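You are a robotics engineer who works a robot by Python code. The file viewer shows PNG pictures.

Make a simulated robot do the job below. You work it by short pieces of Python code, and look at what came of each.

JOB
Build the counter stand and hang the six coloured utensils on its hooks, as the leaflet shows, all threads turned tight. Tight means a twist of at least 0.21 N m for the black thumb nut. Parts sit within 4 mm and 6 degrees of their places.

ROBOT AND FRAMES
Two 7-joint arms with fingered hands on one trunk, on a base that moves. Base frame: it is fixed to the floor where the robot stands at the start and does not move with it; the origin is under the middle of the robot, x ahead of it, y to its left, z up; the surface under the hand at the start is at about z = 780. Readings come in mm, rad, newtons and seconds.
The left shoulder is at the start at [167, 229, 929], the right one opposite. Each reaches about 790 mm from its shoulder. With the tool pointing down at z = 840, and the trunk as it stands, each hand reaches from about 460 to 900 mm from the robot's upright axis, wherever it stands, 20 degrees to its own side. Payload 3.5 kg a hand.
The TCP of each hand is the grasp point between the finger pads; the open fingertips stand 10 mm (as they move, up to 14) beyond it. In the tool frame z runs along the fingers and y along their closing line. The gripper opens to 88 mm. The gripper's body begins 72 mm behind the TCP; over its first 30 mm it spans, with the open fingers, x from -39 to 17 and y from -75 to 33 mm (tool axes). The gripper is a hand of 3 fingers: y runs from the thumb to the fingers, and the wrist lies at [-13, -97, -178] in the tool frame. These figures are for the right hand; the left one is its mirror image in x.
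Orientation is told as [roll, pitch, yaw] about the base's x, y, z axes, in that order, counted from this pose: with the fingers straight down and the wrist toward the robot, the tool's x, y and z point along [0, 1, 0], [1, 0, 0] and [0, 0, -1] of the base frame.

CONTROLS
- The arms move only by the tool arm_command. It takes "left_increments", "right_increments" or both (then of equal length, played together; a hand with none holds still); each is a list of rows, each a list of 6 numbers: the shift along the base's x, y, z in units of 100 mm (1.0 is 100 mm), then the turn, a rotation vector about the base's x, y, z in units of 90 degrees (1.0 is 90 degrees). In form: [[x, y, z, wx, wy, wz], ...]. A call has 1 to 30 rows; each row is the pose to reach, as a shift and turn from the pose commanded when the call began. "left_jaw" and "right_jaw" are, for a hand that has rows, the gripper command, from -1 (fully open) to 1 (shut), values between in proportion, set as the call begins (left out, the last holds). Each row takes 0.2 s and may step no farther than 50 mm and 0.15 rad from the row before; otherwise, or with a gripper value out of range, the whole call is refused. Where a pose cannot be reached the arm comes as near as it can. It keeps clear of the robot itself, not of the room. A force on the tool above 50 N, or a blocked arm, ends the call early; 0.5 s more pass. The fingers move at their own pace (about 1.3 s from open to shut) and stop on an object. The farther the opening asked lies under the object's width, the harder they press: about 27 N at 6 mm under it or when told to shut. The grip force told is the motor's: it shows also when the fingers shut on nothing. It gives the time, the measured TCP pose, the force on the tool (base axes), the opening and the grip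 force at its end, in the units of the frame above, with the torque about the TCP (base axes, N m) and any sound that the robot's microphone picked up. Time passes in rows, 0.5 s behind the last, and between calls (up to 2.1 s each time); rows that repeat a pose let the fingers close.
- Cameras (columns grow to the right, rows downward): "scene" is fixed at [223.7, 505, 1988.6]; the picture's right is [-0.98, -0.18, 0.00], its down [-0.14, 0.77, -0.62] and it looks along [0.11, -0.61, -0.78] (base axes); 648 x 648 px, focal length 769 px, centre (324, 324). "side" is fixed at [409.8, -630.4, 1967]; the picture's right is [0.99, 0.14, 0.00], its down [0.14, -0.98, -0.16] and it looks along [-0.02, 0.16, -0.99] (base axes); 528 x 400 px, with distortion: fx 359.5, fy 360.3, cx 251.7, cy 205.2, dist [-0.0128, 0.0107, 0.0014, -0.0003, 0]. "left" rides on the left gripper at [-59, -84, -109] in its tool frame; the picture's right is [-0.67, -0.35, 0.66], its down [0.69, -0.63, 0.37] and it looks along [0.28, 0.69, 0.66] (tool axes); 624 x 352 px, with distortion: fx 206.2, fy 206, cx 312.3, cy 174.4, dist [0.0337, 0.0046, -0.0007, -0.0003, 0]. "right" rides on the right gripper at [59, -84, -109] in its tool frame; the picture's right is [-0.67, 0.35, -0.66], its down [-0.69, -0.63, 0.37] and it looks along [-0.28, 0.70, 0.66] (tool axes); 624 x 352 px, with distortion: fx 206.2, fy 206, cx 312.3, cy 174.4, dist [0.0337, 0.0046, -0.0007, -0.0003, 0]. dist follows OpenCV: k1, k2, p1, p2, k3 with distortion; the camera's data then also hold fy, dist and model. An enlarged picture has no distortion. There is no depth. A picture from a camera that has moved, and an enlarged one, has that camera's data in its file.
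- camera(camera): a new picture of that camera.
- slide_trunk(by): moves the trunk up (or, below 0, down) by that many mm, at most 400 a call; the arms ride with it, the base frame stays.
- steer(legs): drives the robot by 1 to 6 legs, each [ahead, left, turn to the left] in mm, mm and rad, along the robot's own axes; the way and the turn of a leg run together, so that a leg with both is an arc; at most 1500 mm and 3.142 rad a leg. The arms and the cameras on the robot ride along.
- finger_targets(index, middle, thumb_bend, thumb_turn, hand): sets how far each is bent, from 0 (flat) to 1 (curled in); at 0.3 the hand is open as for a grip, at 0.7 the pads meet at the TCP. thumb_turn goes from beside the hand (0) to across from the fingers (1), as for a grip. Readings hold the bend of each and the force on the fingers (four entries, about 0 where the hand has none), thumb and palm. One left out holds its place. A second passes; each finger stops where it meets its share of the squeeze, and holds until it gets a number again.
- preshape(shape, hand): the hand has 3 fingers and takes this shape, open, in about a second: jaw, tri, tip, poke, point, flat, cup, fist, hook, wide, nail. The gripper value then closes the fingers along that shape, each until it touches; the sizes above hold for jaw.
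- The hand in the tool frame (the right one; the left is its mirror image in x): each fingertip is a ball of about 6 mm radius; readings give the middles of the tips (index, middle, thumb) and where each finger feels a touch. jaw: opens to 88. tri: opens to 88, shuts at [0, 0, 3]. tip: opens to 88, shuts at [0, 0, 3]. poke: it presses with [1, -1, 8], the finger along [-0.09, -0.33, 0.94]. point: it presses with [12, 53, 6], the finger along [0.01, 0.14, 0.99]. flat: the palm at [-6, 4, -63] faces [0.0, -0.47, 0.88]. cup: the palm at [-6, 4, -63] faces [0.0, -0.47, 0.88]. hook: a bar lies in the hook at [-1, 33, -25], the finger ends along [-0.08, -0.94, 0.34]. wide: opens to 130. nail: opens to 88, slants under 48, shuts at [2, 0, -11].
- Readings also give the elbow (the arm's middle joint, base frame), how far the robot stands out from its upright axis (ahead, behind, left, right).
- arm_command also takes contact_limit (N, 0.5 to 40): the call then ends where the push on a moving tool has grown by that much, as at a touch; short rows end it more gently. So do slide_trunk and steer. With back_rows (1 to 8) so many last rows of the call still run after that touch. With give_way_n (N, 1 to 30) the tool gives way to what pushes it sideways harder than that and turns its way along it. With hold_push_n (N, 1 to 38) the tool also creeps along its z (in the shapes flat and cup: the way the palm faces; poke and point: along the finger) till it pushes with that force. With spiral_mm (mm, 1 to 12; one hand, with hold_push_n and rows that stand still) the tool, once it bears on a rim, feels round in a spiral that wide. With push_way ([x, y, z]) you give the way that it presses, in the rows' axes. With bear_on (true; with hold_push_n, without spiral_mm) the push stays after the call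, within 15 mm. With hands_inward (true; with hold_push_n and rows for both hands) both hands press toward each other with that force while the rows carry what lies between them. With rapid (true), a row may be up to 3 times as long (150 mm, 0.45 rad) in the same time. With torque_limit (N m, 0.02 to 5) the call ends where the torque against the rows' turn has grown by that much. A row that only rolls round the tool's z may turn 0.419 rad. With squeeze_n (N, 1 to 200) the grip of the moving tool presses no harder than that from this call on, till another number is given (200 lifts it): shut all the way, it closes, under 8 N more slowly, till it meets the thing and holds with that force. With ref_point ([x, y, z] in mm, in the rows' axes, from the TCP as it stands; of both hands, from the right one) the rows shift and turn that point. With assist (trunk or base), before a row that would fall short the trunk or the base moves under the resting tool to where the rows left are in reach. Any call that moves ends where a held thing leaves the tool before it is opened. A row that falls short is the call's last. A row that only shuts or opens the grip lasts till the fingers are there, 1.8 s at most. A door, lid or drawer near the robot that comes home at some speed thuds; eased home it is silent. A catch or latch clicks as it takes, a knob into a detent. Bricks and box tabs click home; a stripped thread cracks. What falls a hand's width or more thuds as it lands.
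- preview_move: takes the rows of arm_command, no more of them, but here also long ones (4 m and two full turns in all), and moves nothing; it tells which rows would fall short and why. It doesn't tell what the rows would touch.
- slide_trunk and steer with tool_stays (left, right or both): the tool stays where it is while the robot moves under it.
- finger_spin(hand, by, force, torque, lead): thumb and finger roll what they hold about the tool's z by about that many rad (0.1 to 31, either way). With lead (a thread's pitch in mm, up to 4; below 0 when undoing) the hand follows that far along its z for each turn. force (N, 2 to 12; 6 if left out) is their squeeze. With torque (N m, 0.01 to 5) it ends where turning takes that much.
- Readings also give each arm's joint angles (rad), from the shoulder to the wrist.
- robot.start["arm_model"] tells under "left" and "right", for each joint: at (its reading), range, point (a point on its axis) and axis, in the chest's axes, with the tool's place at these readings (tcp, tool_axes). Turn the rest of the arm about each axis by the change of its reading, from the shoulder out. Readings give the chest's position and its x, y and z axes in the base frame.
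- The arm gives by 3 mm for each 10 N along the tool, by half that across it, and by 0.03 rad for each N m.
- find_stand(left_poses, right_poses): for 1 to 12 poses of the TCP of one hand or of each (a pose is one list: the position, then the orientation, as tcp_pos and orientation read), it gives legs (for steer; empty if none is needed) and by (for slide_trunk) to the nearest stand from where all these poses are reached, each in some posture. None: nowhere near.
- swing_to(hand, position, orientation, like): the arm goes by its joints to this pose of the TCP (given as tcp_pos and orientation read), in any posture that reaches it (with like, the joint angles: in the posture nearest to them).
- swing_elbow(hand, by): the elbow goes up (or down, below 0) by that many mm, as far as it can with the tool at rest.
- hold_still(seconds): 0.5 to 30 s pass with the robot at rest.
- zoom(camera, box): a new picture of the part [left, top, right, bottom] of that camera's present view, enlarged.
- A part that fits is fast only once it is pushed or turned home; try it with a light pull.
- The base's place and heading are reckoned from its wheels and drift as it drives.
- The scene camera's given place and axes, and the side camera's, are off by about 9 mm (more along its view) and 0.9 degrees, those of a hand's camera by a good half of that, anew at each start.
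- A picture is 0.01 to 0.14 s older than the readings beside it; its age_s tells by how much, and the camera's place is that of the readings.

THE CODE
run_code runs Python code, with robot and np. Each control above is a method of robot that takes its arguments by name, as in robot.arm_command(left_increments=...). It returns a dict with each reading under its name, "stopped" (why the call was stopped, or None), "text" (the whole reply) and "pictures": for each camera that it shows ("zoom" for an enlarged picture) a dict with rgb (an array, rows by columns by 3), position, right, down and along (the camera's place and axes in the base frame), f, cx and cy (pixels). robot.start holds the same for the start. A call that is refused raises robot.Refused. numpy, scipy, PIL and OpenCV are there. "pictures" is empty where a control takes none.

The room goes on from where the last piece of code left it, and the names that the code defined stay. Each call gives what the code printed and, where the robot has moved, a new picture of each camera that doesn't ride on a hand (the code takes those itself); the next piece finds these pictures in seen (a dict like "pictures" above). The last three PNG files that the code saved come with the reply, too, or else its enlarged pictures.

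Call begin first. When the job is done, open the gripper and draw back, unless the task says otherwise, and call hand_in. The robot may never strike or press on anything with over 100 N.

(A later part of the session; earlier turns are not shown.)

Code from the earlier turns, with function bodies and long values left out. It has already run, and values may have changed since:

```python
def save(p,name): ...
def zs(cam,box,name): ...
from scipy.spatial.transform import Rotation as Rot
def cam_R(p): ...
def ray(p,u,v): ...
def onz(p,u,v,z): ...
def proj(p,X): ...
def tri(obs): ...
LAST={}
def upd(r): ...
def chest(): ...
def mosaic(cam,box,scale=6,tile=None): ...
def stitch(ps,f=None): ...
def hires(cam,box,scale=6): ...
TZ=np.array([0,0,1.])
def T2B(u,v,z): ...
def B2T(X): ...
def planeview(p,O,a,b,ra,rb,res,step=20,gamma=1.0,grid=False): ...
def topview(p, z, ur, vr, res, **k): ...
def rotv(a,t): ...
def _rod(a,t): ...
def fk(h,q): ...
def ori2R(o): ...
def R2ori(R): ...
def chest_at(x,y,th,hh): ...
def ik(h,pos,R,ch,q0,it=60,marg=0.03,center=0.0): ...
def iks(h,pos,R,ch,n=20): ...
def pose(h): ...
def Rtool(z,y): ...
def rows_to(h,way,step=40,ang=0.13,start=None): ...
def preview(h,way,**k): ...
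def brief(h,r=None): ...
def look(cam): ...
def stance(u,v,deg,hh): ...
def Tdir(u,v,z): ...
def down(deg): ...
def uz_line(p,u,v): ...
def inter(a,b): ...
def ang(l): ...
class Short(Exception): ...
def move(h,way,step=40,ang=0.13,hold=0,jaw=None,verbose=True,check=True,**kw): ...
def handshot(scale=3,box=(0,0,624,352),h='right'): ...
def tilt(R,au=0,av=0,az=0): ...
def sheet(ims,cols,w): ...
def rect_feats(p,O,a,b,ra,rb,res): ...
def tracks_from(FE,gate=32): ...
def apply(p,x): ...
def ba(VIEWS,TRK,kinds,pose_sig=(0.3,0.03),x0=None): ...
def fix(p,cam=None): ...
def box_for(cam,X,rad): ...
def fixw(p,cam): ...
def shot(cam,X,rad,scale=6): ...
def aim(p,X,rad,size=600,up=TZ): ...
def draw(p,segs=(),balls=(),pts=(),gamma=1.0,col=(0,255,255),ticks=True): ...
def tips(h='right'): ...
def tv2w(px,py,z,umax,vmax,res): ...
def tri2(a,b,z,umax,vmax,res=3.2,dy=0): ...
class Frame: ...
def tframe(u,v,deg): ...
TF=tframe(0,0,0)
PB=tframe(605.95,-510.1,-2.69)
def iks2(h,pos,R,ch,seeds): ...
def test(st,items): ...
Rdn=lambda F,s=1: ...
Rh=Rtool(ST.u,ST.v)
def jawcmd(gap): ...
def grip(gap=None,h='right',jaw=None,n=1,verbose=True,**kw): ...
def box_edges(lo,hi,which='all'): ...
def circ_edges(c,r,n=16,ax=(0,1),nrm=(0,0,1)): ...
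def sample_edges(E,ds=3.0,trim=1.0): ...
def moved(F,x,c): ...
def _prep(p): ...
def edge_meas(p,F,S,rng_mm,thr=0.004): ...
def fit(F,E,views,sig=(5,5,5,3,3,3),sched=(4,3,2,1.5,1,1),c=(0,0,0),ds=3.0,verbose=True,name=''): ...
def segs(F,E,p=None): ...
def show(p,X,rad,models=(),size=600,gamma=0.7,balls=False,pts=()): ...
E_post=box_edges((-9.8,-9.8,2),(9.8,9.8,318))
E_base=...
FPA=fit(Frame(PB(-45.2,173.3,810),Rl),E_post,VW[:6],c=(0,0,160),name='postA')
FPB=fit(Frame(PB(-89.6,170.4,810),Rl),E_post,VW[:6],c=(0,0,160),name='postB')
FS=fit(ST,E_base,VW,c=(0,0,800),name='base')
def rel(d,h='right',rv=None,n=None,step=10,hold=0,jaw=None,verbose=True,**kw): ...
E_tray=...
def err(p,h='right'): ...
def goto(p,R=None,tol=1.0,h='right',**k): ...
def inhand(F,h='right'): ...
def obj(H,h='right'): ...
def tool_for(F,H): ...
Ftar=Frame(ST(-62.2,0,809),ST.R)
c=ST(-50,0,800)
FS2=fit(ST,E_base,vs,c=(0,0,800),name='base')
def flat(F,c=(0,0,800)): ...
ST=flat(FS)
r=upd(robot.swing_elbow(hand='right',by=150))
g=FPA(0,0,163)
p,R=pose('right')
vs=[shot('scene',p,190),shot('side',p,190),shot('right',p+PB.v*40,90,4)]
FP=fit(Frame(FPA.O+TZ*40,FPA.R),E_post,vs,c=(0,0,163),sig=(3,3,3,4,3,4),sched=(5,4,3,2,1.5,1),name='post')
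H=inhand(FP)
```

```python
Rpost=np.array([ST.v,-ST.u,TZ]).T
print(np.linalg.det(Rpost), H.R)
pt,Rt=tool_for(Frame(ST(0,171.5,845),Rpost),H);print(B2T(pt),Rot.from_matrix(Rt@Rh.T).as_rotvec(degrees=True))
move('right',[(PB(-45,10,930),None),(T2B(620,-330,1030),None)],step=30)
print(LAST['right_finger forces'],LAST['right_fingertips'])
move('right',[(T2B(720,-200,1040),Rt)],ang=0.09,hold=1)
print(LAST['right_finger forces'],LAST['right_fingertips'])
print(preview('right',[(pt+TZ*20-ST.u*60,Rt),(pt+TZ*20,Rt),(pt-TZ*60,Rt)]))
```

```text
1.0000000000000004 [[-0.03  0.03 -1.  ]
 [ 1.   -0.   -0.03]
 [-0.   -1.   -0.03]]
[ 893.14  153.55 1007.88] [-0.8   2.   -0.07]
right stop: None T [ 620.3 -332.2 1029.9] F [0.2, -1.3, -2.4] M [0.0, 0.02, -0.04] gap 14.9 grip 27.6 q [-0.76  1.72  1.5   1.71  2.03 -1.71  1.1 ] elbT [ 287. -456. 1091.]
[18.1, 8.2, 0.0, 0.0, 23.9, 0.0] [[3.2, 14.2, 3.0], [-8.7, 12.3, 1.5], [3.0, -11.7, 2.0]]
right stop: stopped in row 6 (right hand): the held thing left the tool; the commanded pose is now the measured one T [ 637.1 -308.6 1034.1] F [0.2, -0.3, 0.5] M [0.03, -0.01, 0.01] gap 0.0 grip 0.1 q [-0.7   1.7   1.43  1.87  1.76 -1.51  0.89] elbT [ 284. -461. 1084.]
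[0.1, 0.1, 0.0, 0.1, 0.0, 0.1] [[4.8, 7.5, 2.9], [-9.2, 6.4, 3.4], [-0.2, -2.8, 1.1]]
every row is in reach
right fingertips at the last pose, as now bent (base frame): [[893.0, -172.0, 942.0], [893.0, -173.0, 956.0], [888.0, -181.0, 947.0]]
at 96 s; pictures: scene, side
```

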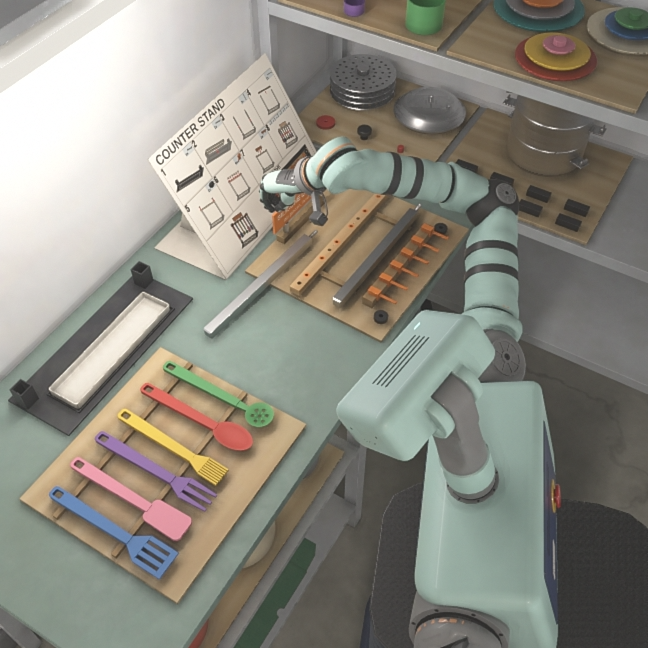

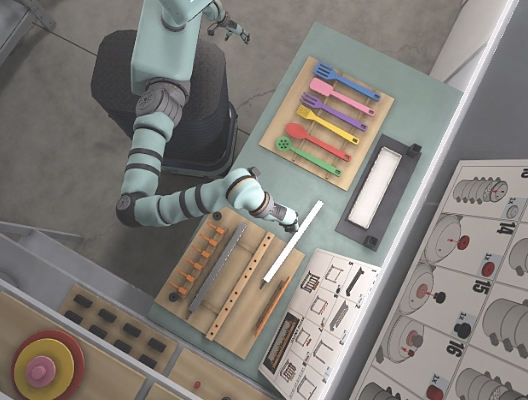

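```python
print(r['text'] if False else '')
print({k:v for k,v in LAST.items() if 'sound' in k.lower() or 'heard' in k.lower()})
move('right',[(T2B(600,-80,1060),Rdn(TF))],hold=1,jaw=jawcmd(40))
c=T2B(600,-420,810)
vs=[shot('scene',c,300),shot('side',c,300)]
topview(vs[1],810,(390,780),(-730,-120),2.4,step=20).save('a.png')
topview(vs[0],810,(390,780),(-730,-120),2.4,step=20).save('b.png')
```

```text
{'heard': 'thud'}
right stop: None T [ 599.8  -82.  1059.8] F [-0.7, -0.3, -0.4] M [-0.02, 0.02, -0.01] gap 39.6 grip 0.0 q [-0.63  2.27  1.48  1.8   2.14 -1.86  1.76] elbT [ 384. -346. 1164.]
at 99 s; pictures: scene, side, a.png, b.png
```

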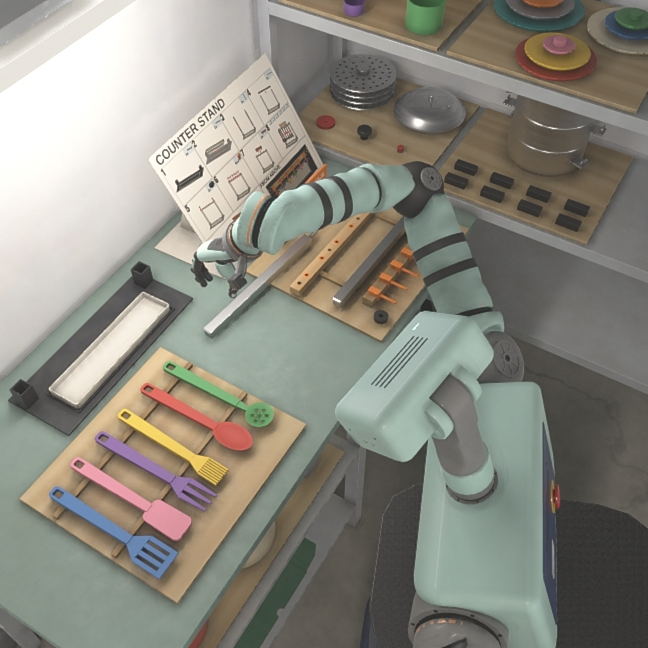

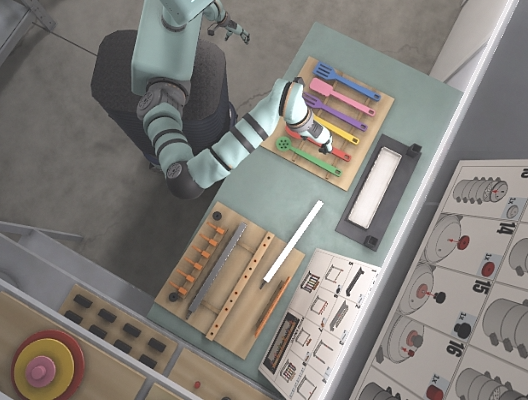

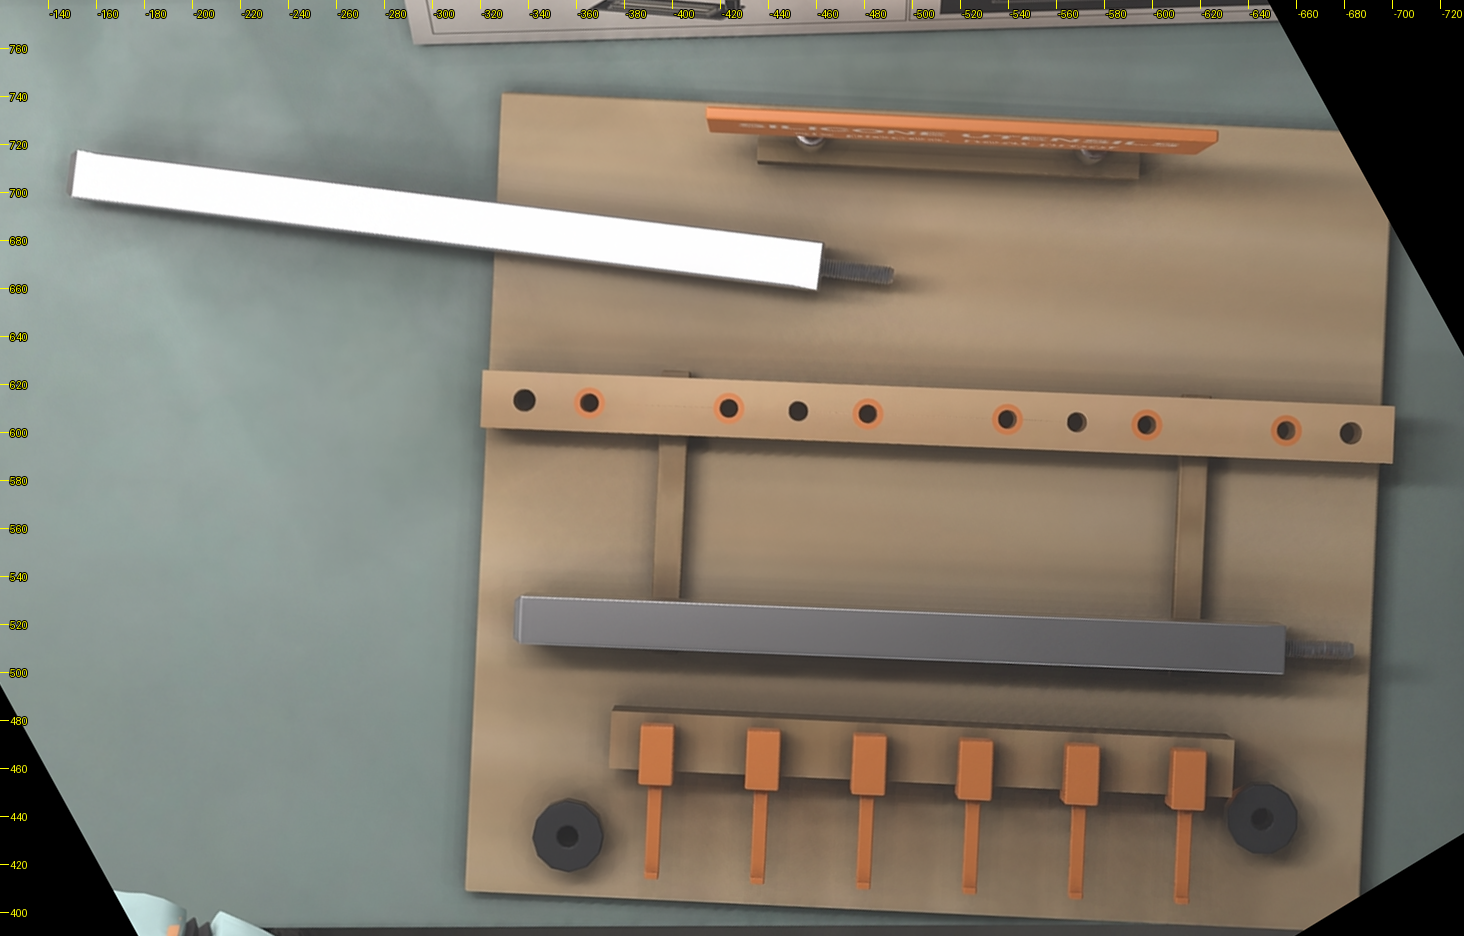

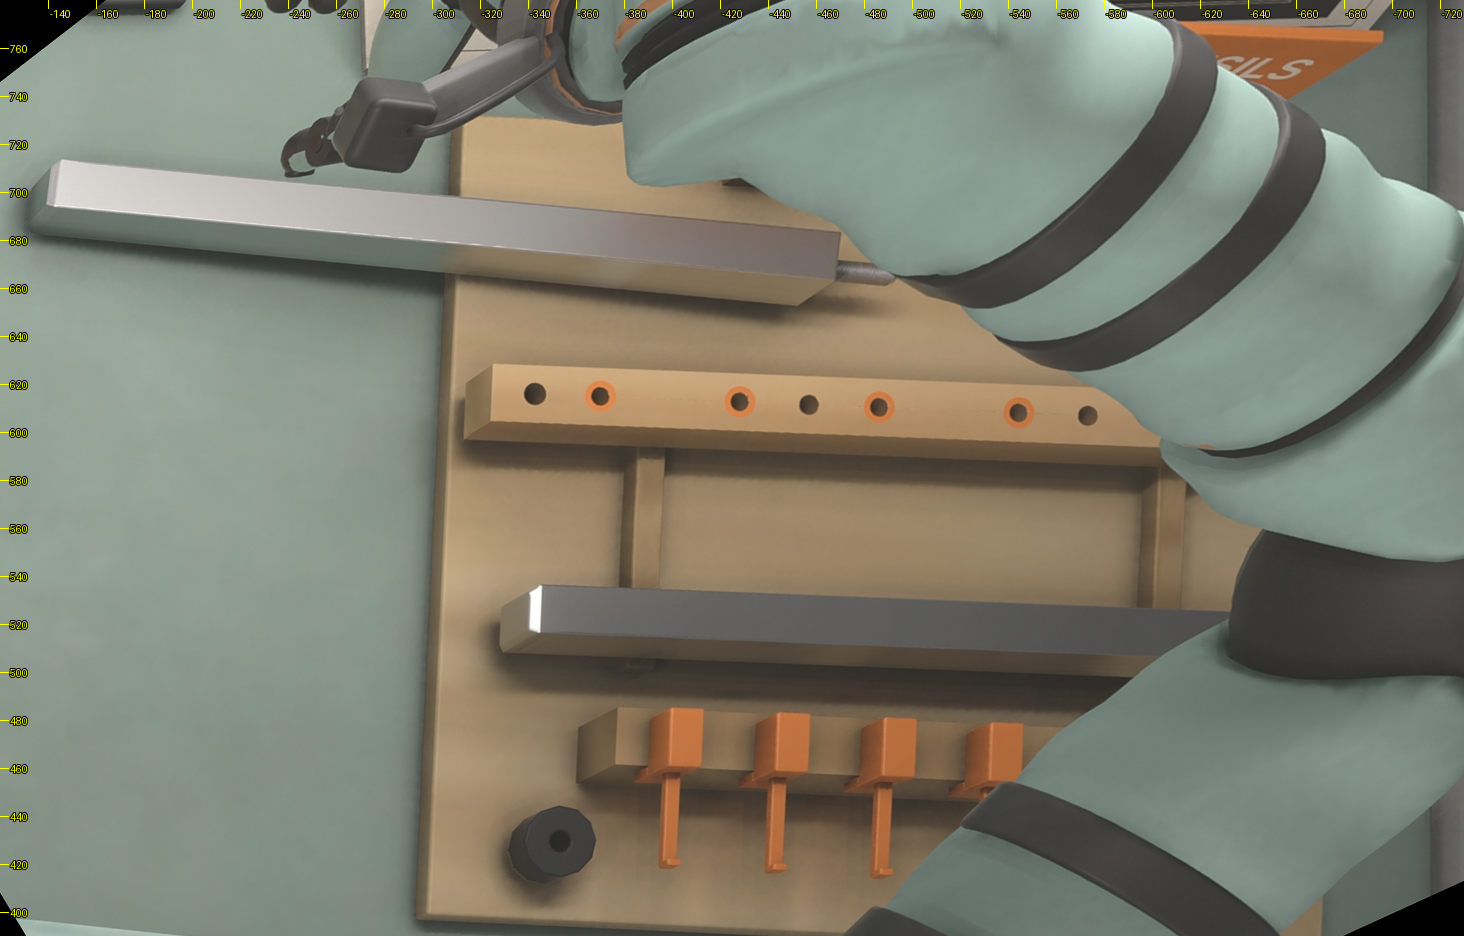

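```python
a=T2B(707,-149,795);b=T2B(669.5,-461,806);ez=(b-a)/np.linalg.norm(b-a);ex=np.cross(TZ,ez);ex/=np.linalg.norm(ex);print(B2T(ex))
FPA=fit(Frame(a,np.array([ex,np.cross(ez,ex),ez]).T),E_post,vs,c=(0,0,160),sched=(6,4,3,2,1.5,1),name='post')
print(B2T(FPA(0,0,0)),B2T(FPA(0,0,163)),B2T(FPA(0,0,318)),B2T(FPA.R.T))
Hn=Frame([163,0,1.0],np.array([[0,1,0],[0,0,-1],[-1,0,0]]).T)
pg,Rg=tool_for(FPA,Hn);print(B2T(pg),B2T(Rg.T))
goto(pg+TZ*35,Rg,jaw=jawcmd(32));print(LAST['right_fingertips'])
p,R=pose('right')
sheet([show(shot(c,p,70),p-TZ*20,55,[(FPA,E_post)],balls=True) for c in('scene','right')],2,600).save('a.png')
```

```text
[ 0.99 -0.12  0.  ]
post fit x [ 0.3  -0.25 -2.23 -1.16 -0.45 -0.79] sd [0.09 0.16 0.18 0.09 0.04 0.35] inliers 525 / 684 [351, 333]
[ 708.76 -147.13  791.43] [ 688.1  -308.57  800.43] [ 668.45 -462.08  808.99] [[ 0.99 -0.13 -0.01]
 [ 0.02  0.05  1.  ]
 [-0.13 -0.99  0.06]]
[ 688.12 -308.51  801.43] [[ 0.13  0.99 -0.06]
 [ 0.99 -0.13 -0.01]
 [-0.02 -0.05 -1.  ]]
goto err T [-0.4 -1.5 -0.3] rot [-0.05  0.    0.09] F [-0.1, 0.5, -1.0] q [-0.97  1.96  1.02  1.67  1.54 -0.98  1.23] None
[[5.3, 21.9, 4.5], [-8.7, 21.5, 3.1], [0.0, -23.0, 2.7]]
at 102 s; pictures: scene, side, a.png
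```

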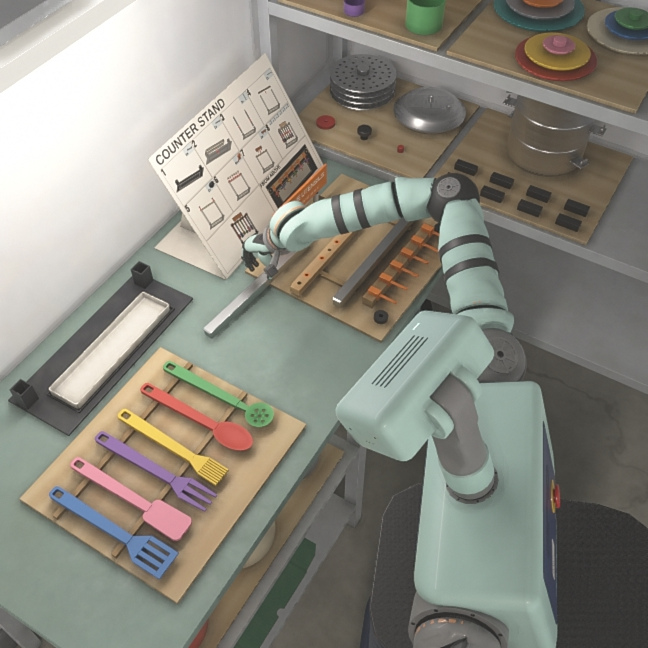

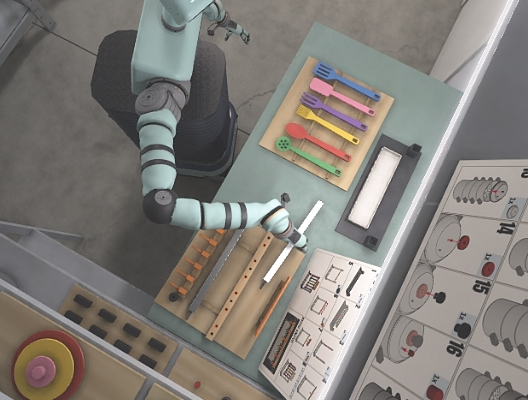

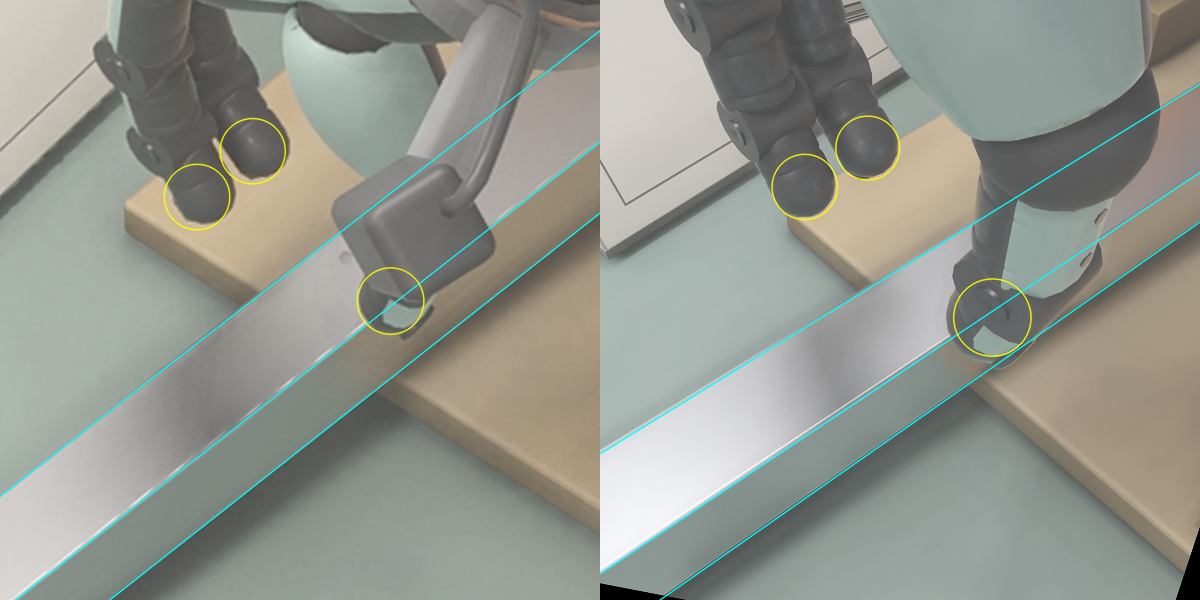

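```python
rel(-TZ*35,step=5,contact_limit=2.5);print(FPA.inv(pose('right')[0]))
grip(jaw=1,n=8,squeeze_n=12)
rel(TZ*14,step=3,hold=2)
def post_in_hand(H,cams=('scene','right'),rad=170):
    p,R=pose('right');F0=obj(H)
    vs=[shot(c,p,rad) if c!='right' else shot('right',p+R[:,0]*30,75,4) for c in cams]
    FP=fit(F0,E_post,vs,c=(0,0,163),sig=(3,3,3,4,3,4),sched=(5,4,3,2,1.5,1),verbose=False)
    Hh=inhand(FP);print('in hand: centre',Hh(0,0,163).round(2),'turn',Rot.from_matrix(Hh.R@Hn.R.T).as_rotvec(degrees=True).round(2),FP.n,'/',FP.ntot,LAST['right_fingertips'],LAST['right_finger forces'],LAST['right_finger_gap']);return Hh,FP,vs
H,FP,vs=post_in_hand(Hn)
for k in range(2):
    upd(robot.hold_still(seconds=6));H,FP,vs=post_in_hand(H)
p,R=pose('right')
sheet([show(v,p,50,[(FP,E_post)],balls=True) for v in vs],2,600).save('a.png')
```

```text
right stop: None T [ 686.8 -310.4  801.5] F [-0.8, 0.5, 0.6] M [0.0, 0.02, -0.02] gap 29.3 grip 0.2 q [-1.04  2.02  0.95  1.65  1.44 -0.84  1.3 ] elbT [ 358. -413. 1105.]
[ -1.02   0.94 165.  ]
gap 12.5 grip 12.0 tips [[3.2, 11.7, 3.6], [-9.4, 13.5, 2.7], [0.5, -15.1, 3.3]] ff [9.0, 3.5, 0.1, 0.0, 12.1, 0.0] F [0.7, 1.1, -0.2] None
right stop: None T [ 687.3 -310.3  814.8] F [-0.4, 0.1, -1.6] M [0.01, 0.01, -0.03] gap 12.9 grip 11.6 q [-1.02  2.01  0.96  1.65  1.47 -0.87  1.27] elbT [ 351. -412. 1109.]
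in hand: centre [-0.94  0.18  2.01] turn [-9.66 -0.14 -0.87] 318 / 473 [[4.1, 11.9, 3.8], [-9.2, 13.4, 3.2], [-0.5, -15.3, 3.1]] [9.1, 3.5, 0.0, 0.0, 12.5, 0.0] 12.9
in hand: centre [-1.65 -0.03  2.71] turn [-12.94   0.06  -1.4 ] 328 / 478 [[5.5, 13.4, 4.2], [-9.6, 14.3, 3.8], [0.8, -14.7, 3.4]] [9.1, 2.7, 0.0, 0.1, 11.7, 0.0] 12.5
in hand: centre [ 4.   -3.92 -1.58] turn [ 0.88 -0.42 -2.58] 409 / 521 [[5.5, 13.4, 4.2], [-9.3, 13.2, 3.7], [0.8, -14.7, 3.4]] [9.2, 2.5, 0.0, 0.1, 11.8, 0.0] 12.1
at 120 s; pictures: scene, side, a.png
```

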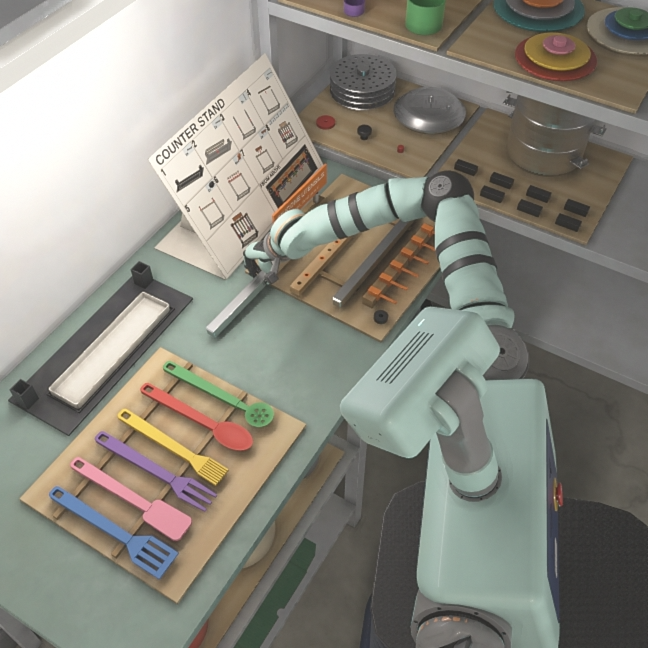

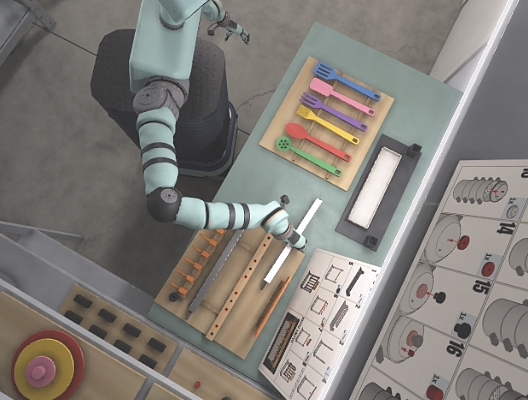

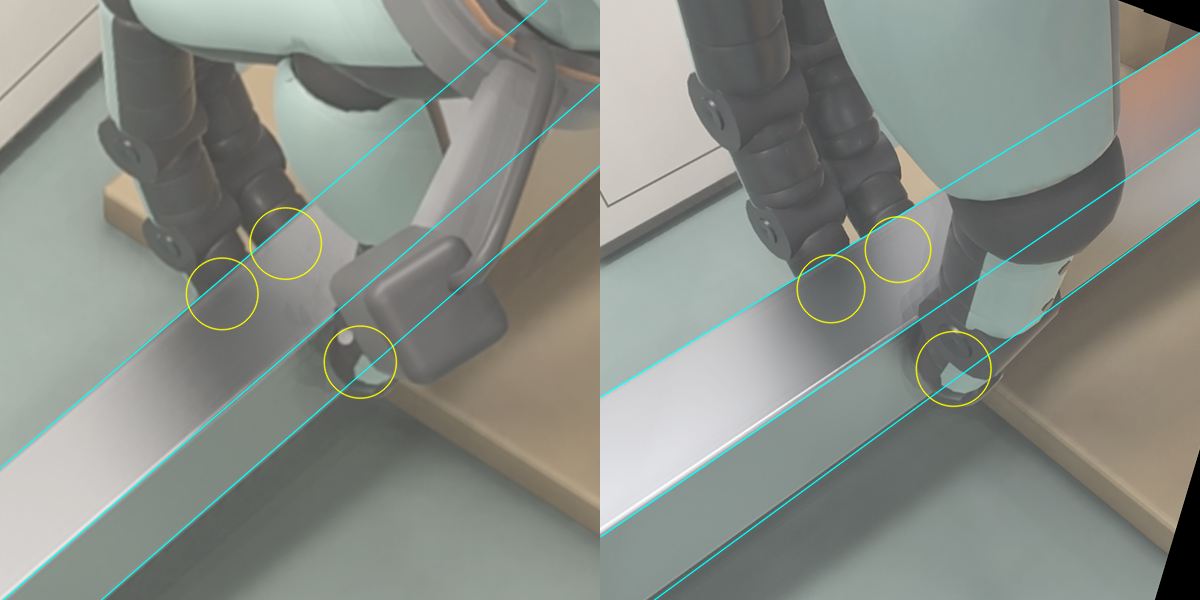

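```python
p,R=pose('right')
vs=[shot('scene',p,190),shot('side',p,190),shot('right',p+R[:,0]*30,95,4)]
for roll in(-10,0,10):
    F0=moved(obj(Hn),np.array([0,0,0,0,0,roll]),(0,0,163))
    FP=fit(F0,E_post,vs,c=(0,0,163),sig=(3,3,3,4,3,6),sched=(6,5,4,3,2,1.5,1))
    Hh=inhand(FP);print('in hand: centre',Hh(0,0,163).round(2),'turn',Rot.from_matrix(Hh.R@Hn.R.T).as_rotvec(degrees=True).round(2))
sheet([show(vs[0],FP(0,0,10),25,[(FP,E_post)]),show(vs[1],FP(0,0,10),25,[(FP,E_post)]),show(vs[2],p,45,[(FP,E_post)],balls=True),show(vs[0],FP(0,0,10),25),show(vs[1],p,45,[(FP,E_post)],balls=True),show(vs[2],p,25,gamma=0.5)],3,600).save('a.png')
```

```text
fit x [-2.04 -0.51 -1.8  -1.57  1.86  8.98] sd [0.09 0.15 0.18 0.08 0.05 0.29] inliers 661 / 913 [329, 330, 254]
in hand: centre [ 1.8  -2.1   1.15] turn [ 1.02 -1.4  -1.99]
 fit x [-2.16 -0.02 -1.8  -1.41  1.98 -0.79] sd [0.07 0.16 0.18 0.09 0.04 0.29] inliers 649 / 913 [330, 331, 252]
in hand: centre [ 1.8  -2.16  1.02] turn [ 0.79 -1.41 -1.98]
 fit x [ -2.13   0.36  -1.81  -1.2    2.1  -10.73] sd [0.05 0.17 0.18 0.09 0.03 0.29] inliers 661 / 914 [331, 331, 252]
in hand: centre [ 1.81 -2.16  1.01] turn [ 0.73 -1.38 -1.99]
at 120 s; pictures: a.png
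```

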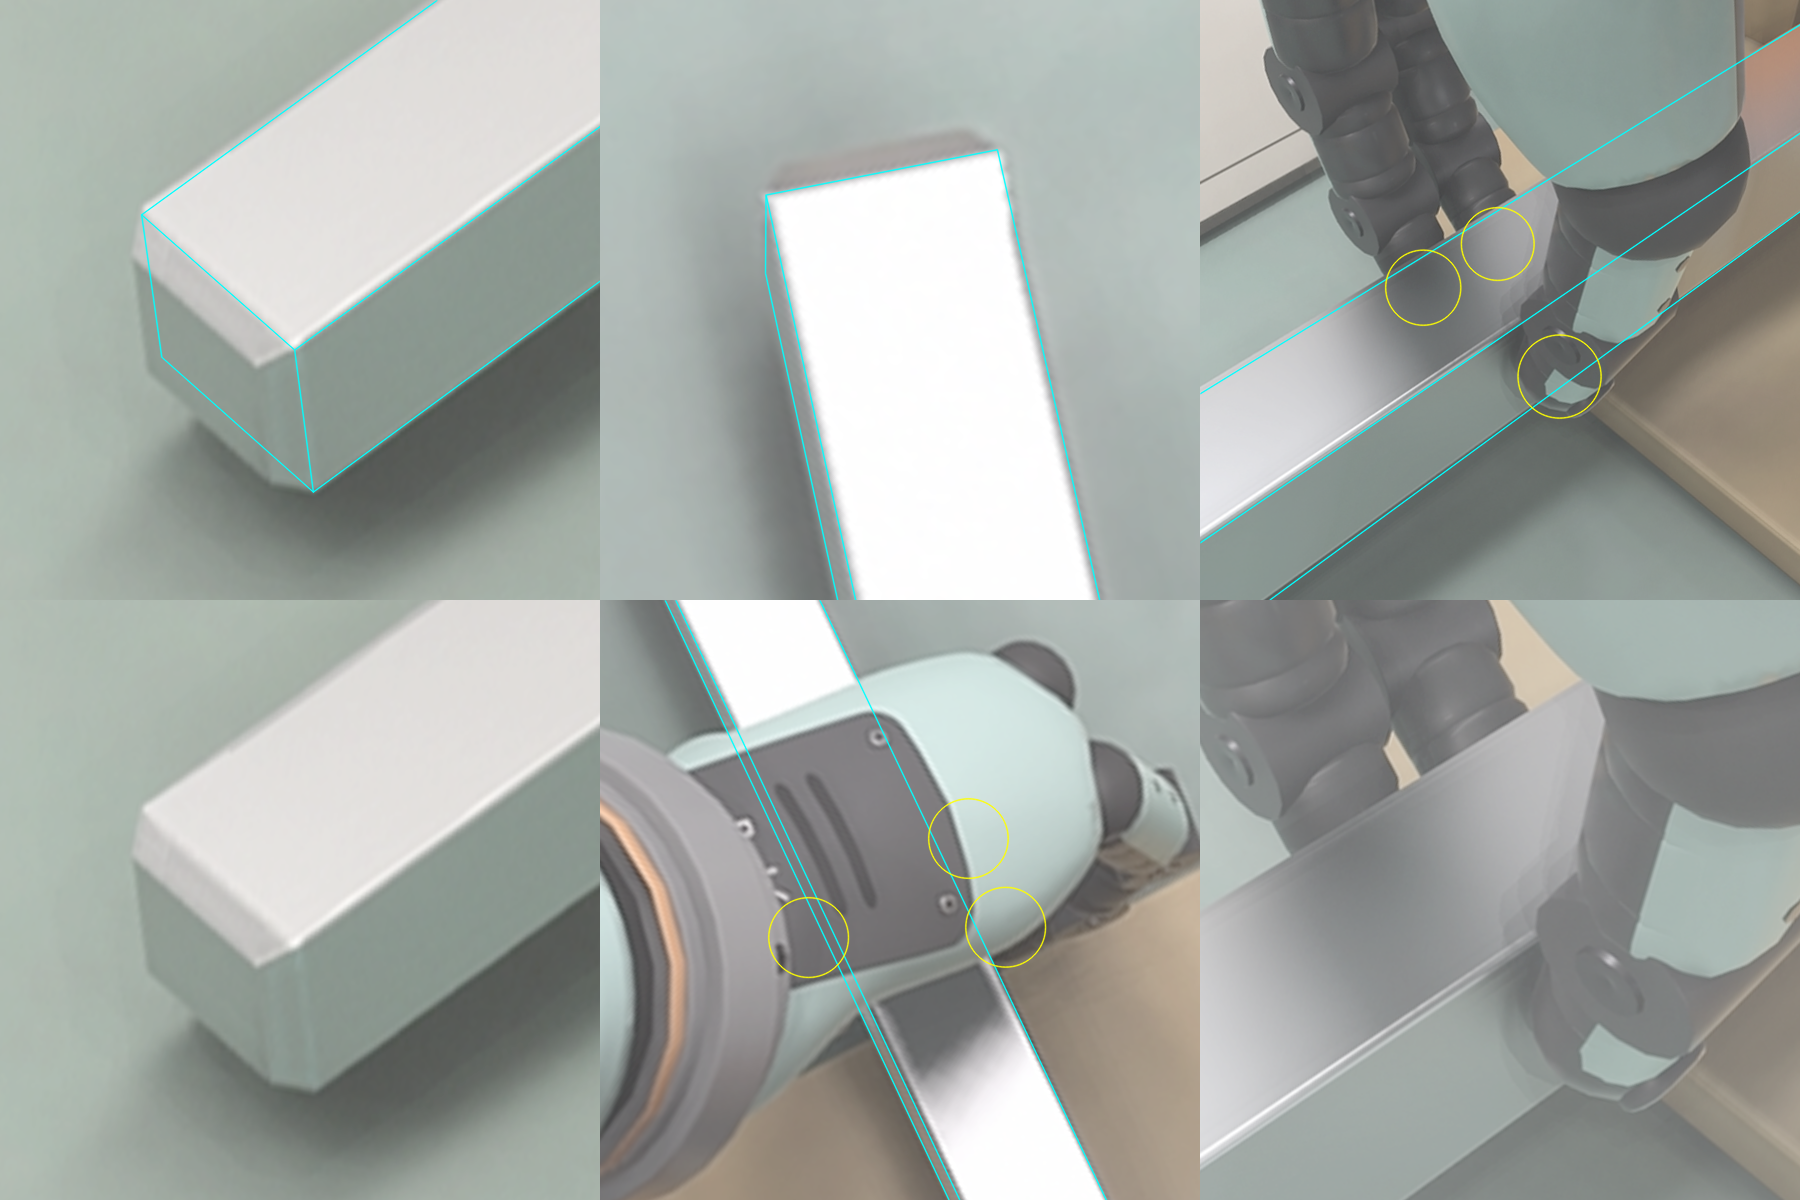

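```python
E_post=box_edges((-9.9,-9.9,2),(9.9,9.9,318))
def post_in_hand(H,cams=('scene','side','right'),rad=190):
    p,R=pose('right');F0=obj(H)
    vs=[shot(c,p,rad) if c!='right' else shot('right',p+R[:,0]*30,85,4) for c in cams]
    FP=fit(F0,E_post,vs,c=(0,0,163),sig=(3,3,3,4,3,4),sched=(6,5,4,3,2,1.5,1),verbose=False)
    Hh=inhand(FP);print('in hand: centre',Hh(0,0,163).round(2),'turn',Rot.from_matrix(Hh.R@Hn.R.T).as_rotvec(degrees=True).round(2),FP.n,'/',FP.ntot,LAST['right_fingertips'],LAST['right_finger forces'],LAST['right_finger_gap']);return Hh,FP,vs
H,FP,vs=post_in_hand(inhand(FP));im0=vs[2]
for k in range(2):
    upd(robot.hold_still(seconds=10));H,FP,vs=post_in_hand(H)
p,R=pose('right')
a=aim(im0,p,40)['rgb'];b=aim(vs[2],p,40)['rgb']
sheet([a,b,np.clip(np.abs(a.astype(int)-b)*5,0,255).astype(np.uint8)],3,600).save('a.png')
```

```text
in hand: centre [ 1.83 -1.84  1.61] turn [ 1.54 -1.32 -2.05] 597 / 891 [[5.5, 13.4, 4.2], [-9.3, 13.2, 3.7], [0.8, -14.7, 3.4]] [9.2, 2.5, 0.0, 0.1, 11.8, 0.0] 12.1
in hand: centre [ 0.54 -1.93  1.69] turn [ 0.59 -0.57 -1.35] 586 / 881 [[3.2, 11.6, 2.9], [-9.3, 13.2, 3.7], [-1.1, -15.9, 2.9]] [9.6, 1.7, 0.0, 0.1, 11.4, 0.0] 12.1
in hand: centre [ 1.41 -2.    1.72] turn [ 0.55 -0.67 -2.54] 576 / 888 [[5.9, 10.5, 2.9], [-10.4, 12.9, 4.1], [-0.3, -16.3, 2.4]] [9.4, 1.6, 0.1, 0.0, 11.0, 0.1] 12.1
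at 140 s; pictures: scene, side, a.png
```

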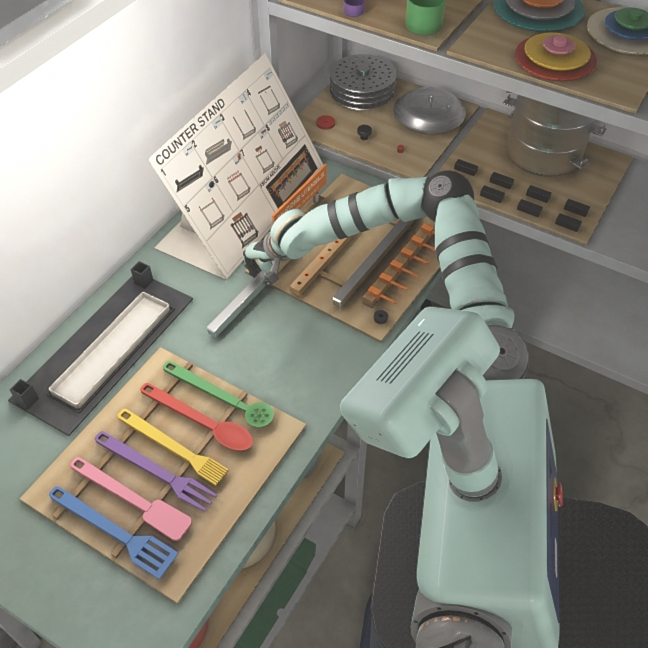

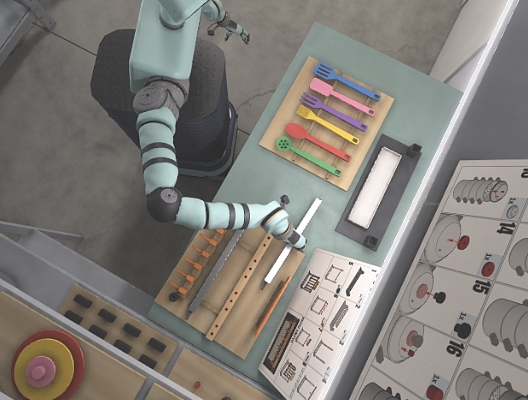

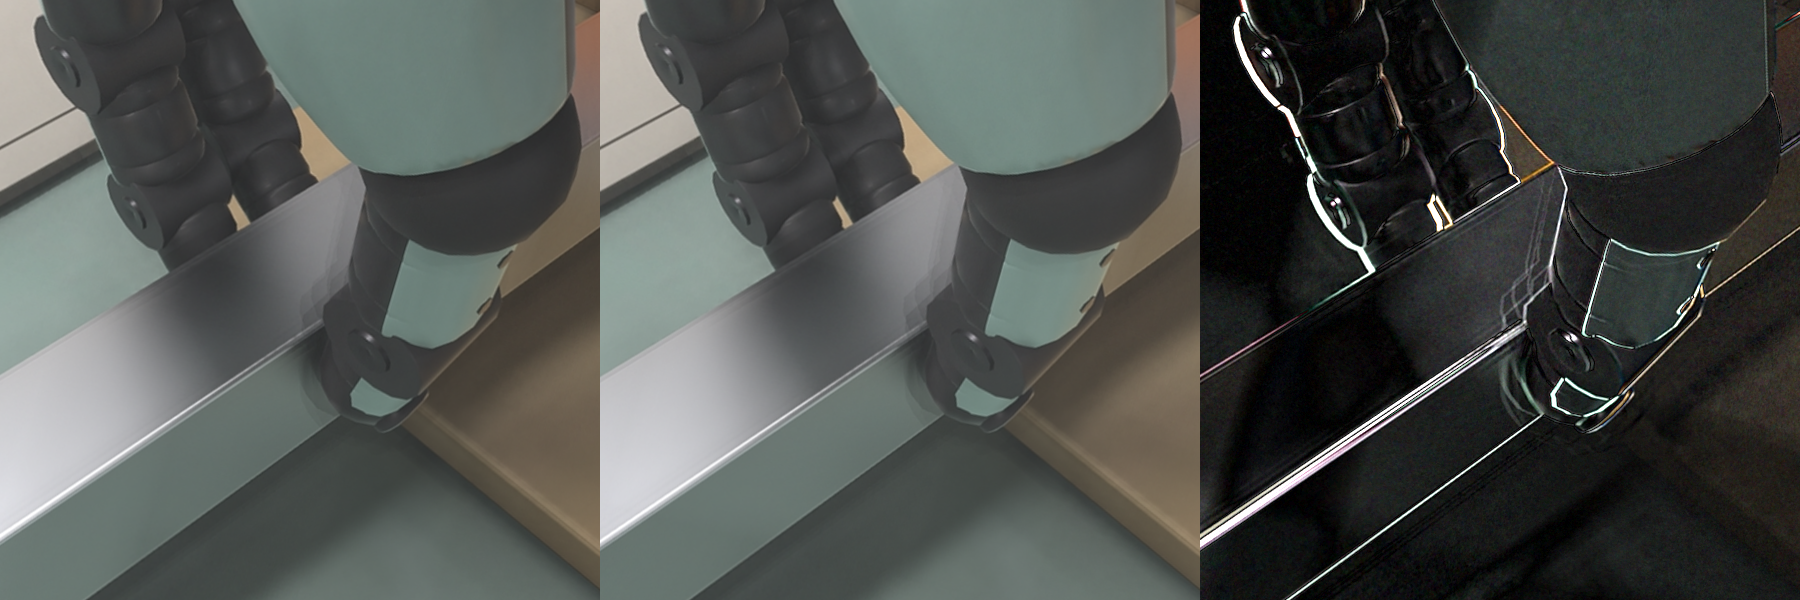

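```python
def slerp(Ra,Rb,t): return Rot.from_rotvec(Rot.from_matrix(Rb@Ra.T).as_rotvec()*t).as_matrix()@Ra
def held(minf=5): 
    f=LAST['right_finger forces'];ok=f[4]>minf and not LAST['stopped'];print('   ff',f,LAST['right_fingertips'],LAST['right_finger_gap'],'OK' if ok else 'CHECK');return ok
F0=obj(H);foot0=F0(0,0,0);foot1=T2B(690,-160,822)
def wp(t): return tool_for(Frame(foot0+(foot1-foot0)*min(1,t*4),slerp(F0.R,Rpost,t)),H)
for ts in([0.05,0.1,0.2,0.33],[0.45,0.55,0.67],[0.8,0.9,1.0]):
    move('right',[wp(t) for t in ts],ang=0.09,step=20,hold=1)
    if not held(): break
H,FP,vs=post_in_hand(H)
p,R=pose('right')
sheet([show(v,p,190 if i<2 else 80,[(FP,E_post)],balls=True) for i,v in enumerate(vs)],3,600).save('a.png')
```

```text
right stop: None T [ 730.  -297.7  903.5] F [0.3, -0.8, -2.7] M [0.01, 0.01, 0.01] gap 12.0 grip 11.9 q [-0.9   1.92  0.98  1.79  0.89 -0.79  1.09] elbT [ 331. -429. 1107.]
   ff [9.0, 1.9, 0.1, 0.0, 11.5, 0.1] [[5.9, 10.5, 2.9], [-10.4, 12.9, 4.1], [-0.3, -16.3, 2.4]] 12.0 OK
right stop: None T [ 730.9 -231.2  963.9] F [-0.1, 0.0, -2.1] M [0.0, 0.04, 0.03] gap 12.0 grip 11.8 q [-0.84  1.88  0.94  1.95  0.13 -0.63  1.08] elbT [ 322. -437. 1104.]
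   ff [9.0, 2.0, 0.1, 0.0, 11.6, 0.0] [[5.9, 10.5, 2.9], [-10.4, 12.9, 4.1], [-0.3, -16.3, 2.4]] 12.0 OK
right stop: None T [ 689.9 -158.6  986.7] F [0.2, 0.3, -2.5] M [0.0, -0.02, -0.01] gap 12.0 grip 12.0 q [-0.75  1.84  0.79  2.06 -0.87 -0.48  1.31] elbT [ 313. -447. 1094.]
   ff [9.2, 2.1, 0.0, 0.0, 11.3, 0.0] [[5.9, 10.5, 2.9], [-10.4, 12.9, 4.1], [-0.3, -16.3, 2.4]] 12.0 OK
in hand: centre [ 1.87 -1.75  2.79] turn [-0.38  0.31 -2.33] 735 / 922 [[5.9, 10.5, 2.9], [-10.4, 12.9, 4.1], [-0.3, -16.3, 2.4]] [9.2, 2.1, 0.0, 0.0, 11.3, 0.0] 12.0
at 147 s; pictures: scene, side, a.png
```

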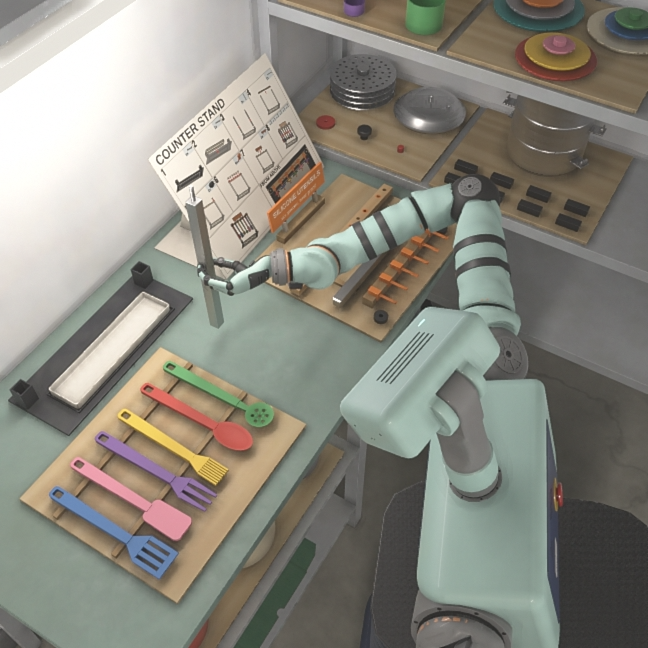

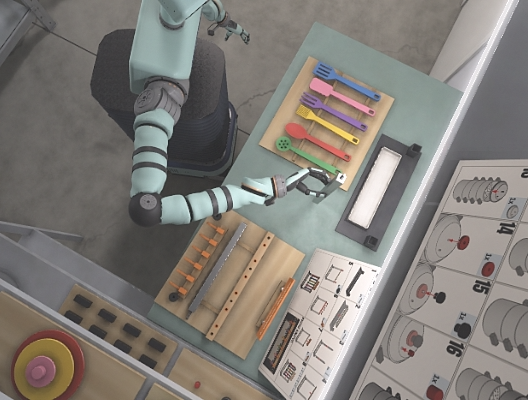

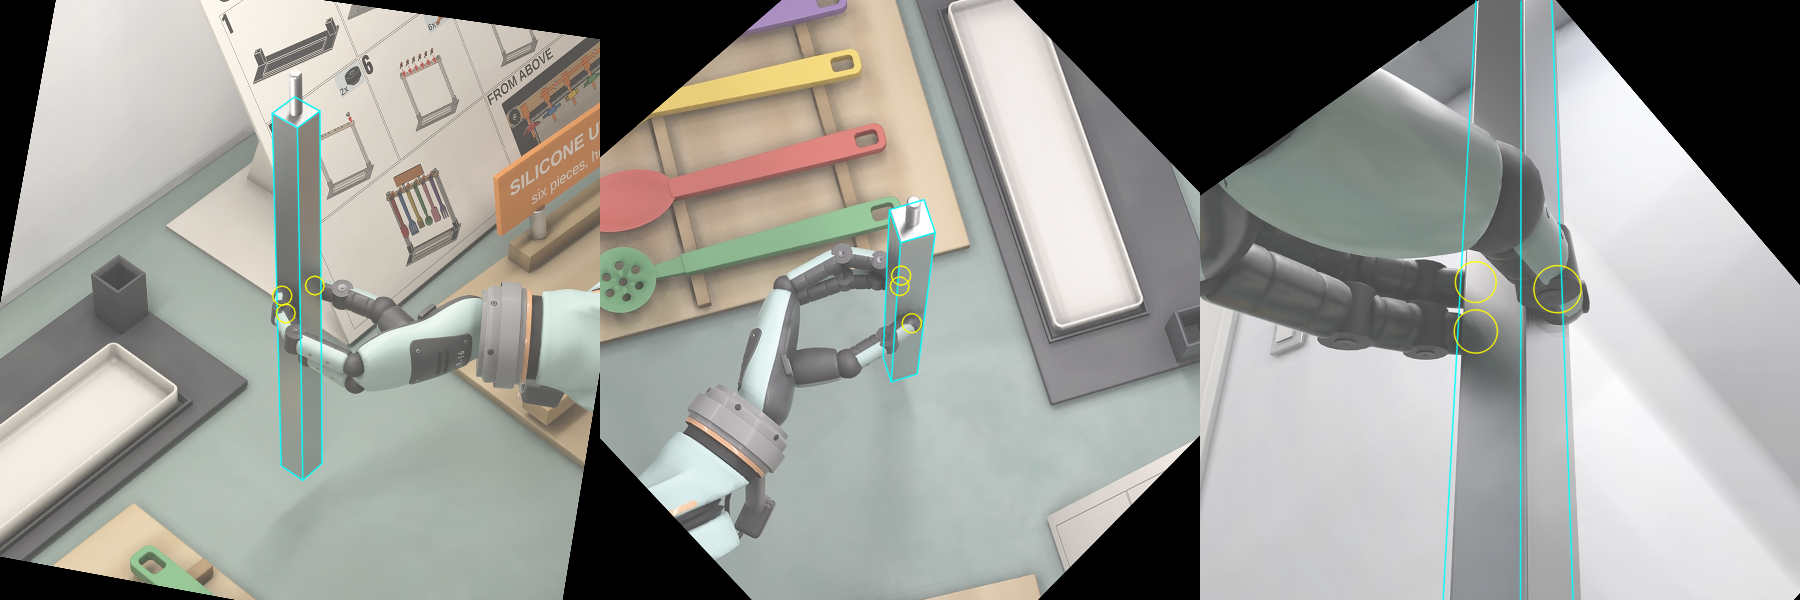

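```python
def postpose(vsock,z,du=0): return tool_for(Frame(ST(du,vsock,z),Rpost),H)
Rt=postpose(171.5,860)[1]
move('right',[(pose('right')[0]+TZ*35,Rt),postpose(20,860,-90),postpose(171.5,858,-15),postpose(171.5,855)],step=25,hold=1);held()
goto(*postpose(171.5,844),step=5)
def post_world(H,vsock):
    p,R=pose('right');F0=obj(H);c=F0(0,0,165)
    vs=[shot(cm,c,200) for cm in('scene','side')]
    FP=fit(F0,E_post,vs,c=(0,0,163),sig=(3,3,3,2,2,2),sched=(4,3,2,1.5,1,1),verbose=False)
    rv=Rot.from_matrix(FP.R@Rpost.T).as_rotvec(degrees=True)
    print('foot',(ST.inv(FP.O)-[0,vsock,0]).round(2),'top',(ST.inv(FP(0,0,318))-[0,vsock,0]).round(2),'turn(ST)',(ST.R.T@rv).round(2),FP.n,FP.ntot,FP.sd.round(2))
    return FP,vs,rv
FP,vs,rv=post_world(H,171.5)
sheet([show(v,ST(0,171.5,840),35,[(FP,E_post),(ST,E_base)]) for v in vs]+[show(vs[0],ST(0,171.5,840),35)],3,600).save('a.png')
```

```text
right stop: None T [ 897.4  153.1 1019.6] F [-0.1, 0.6, -2.0] M [0.01, -0.02, 0.01] gap 12.0 grip 11.8 q [ 1.7   0.69 -1.07  0.78  0.1  -0.19 -0.15] elbT [ 499. -133. 1014.]
   ff [9.2, 2.2, 0.0, 0.1, 11.4, 0.0] [[5.9, 10.5, 2.9], [-8.6, 12.7, 4.5], [-0.2, -14.9, 2.5]] 12.0 OK
goto err T [-0.  -0.3  0.2] rot [-0.17 -0.18  0.14] F [-0.6, 1.0, -1.9] q [ 1.68  0.68 -1.05  0.78  0.08 -0.18 -0.16] None
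foot [ -0.65  -5.14 845.64] top [  -2.31    2.43 1163.55] turn(ST) [-1.36 -0.3  -0.3 ] 345 399 [0.24 0.13 0.45 0.07 0.11 0.39]
at 155 s; pictures: scene, side, a.png
```

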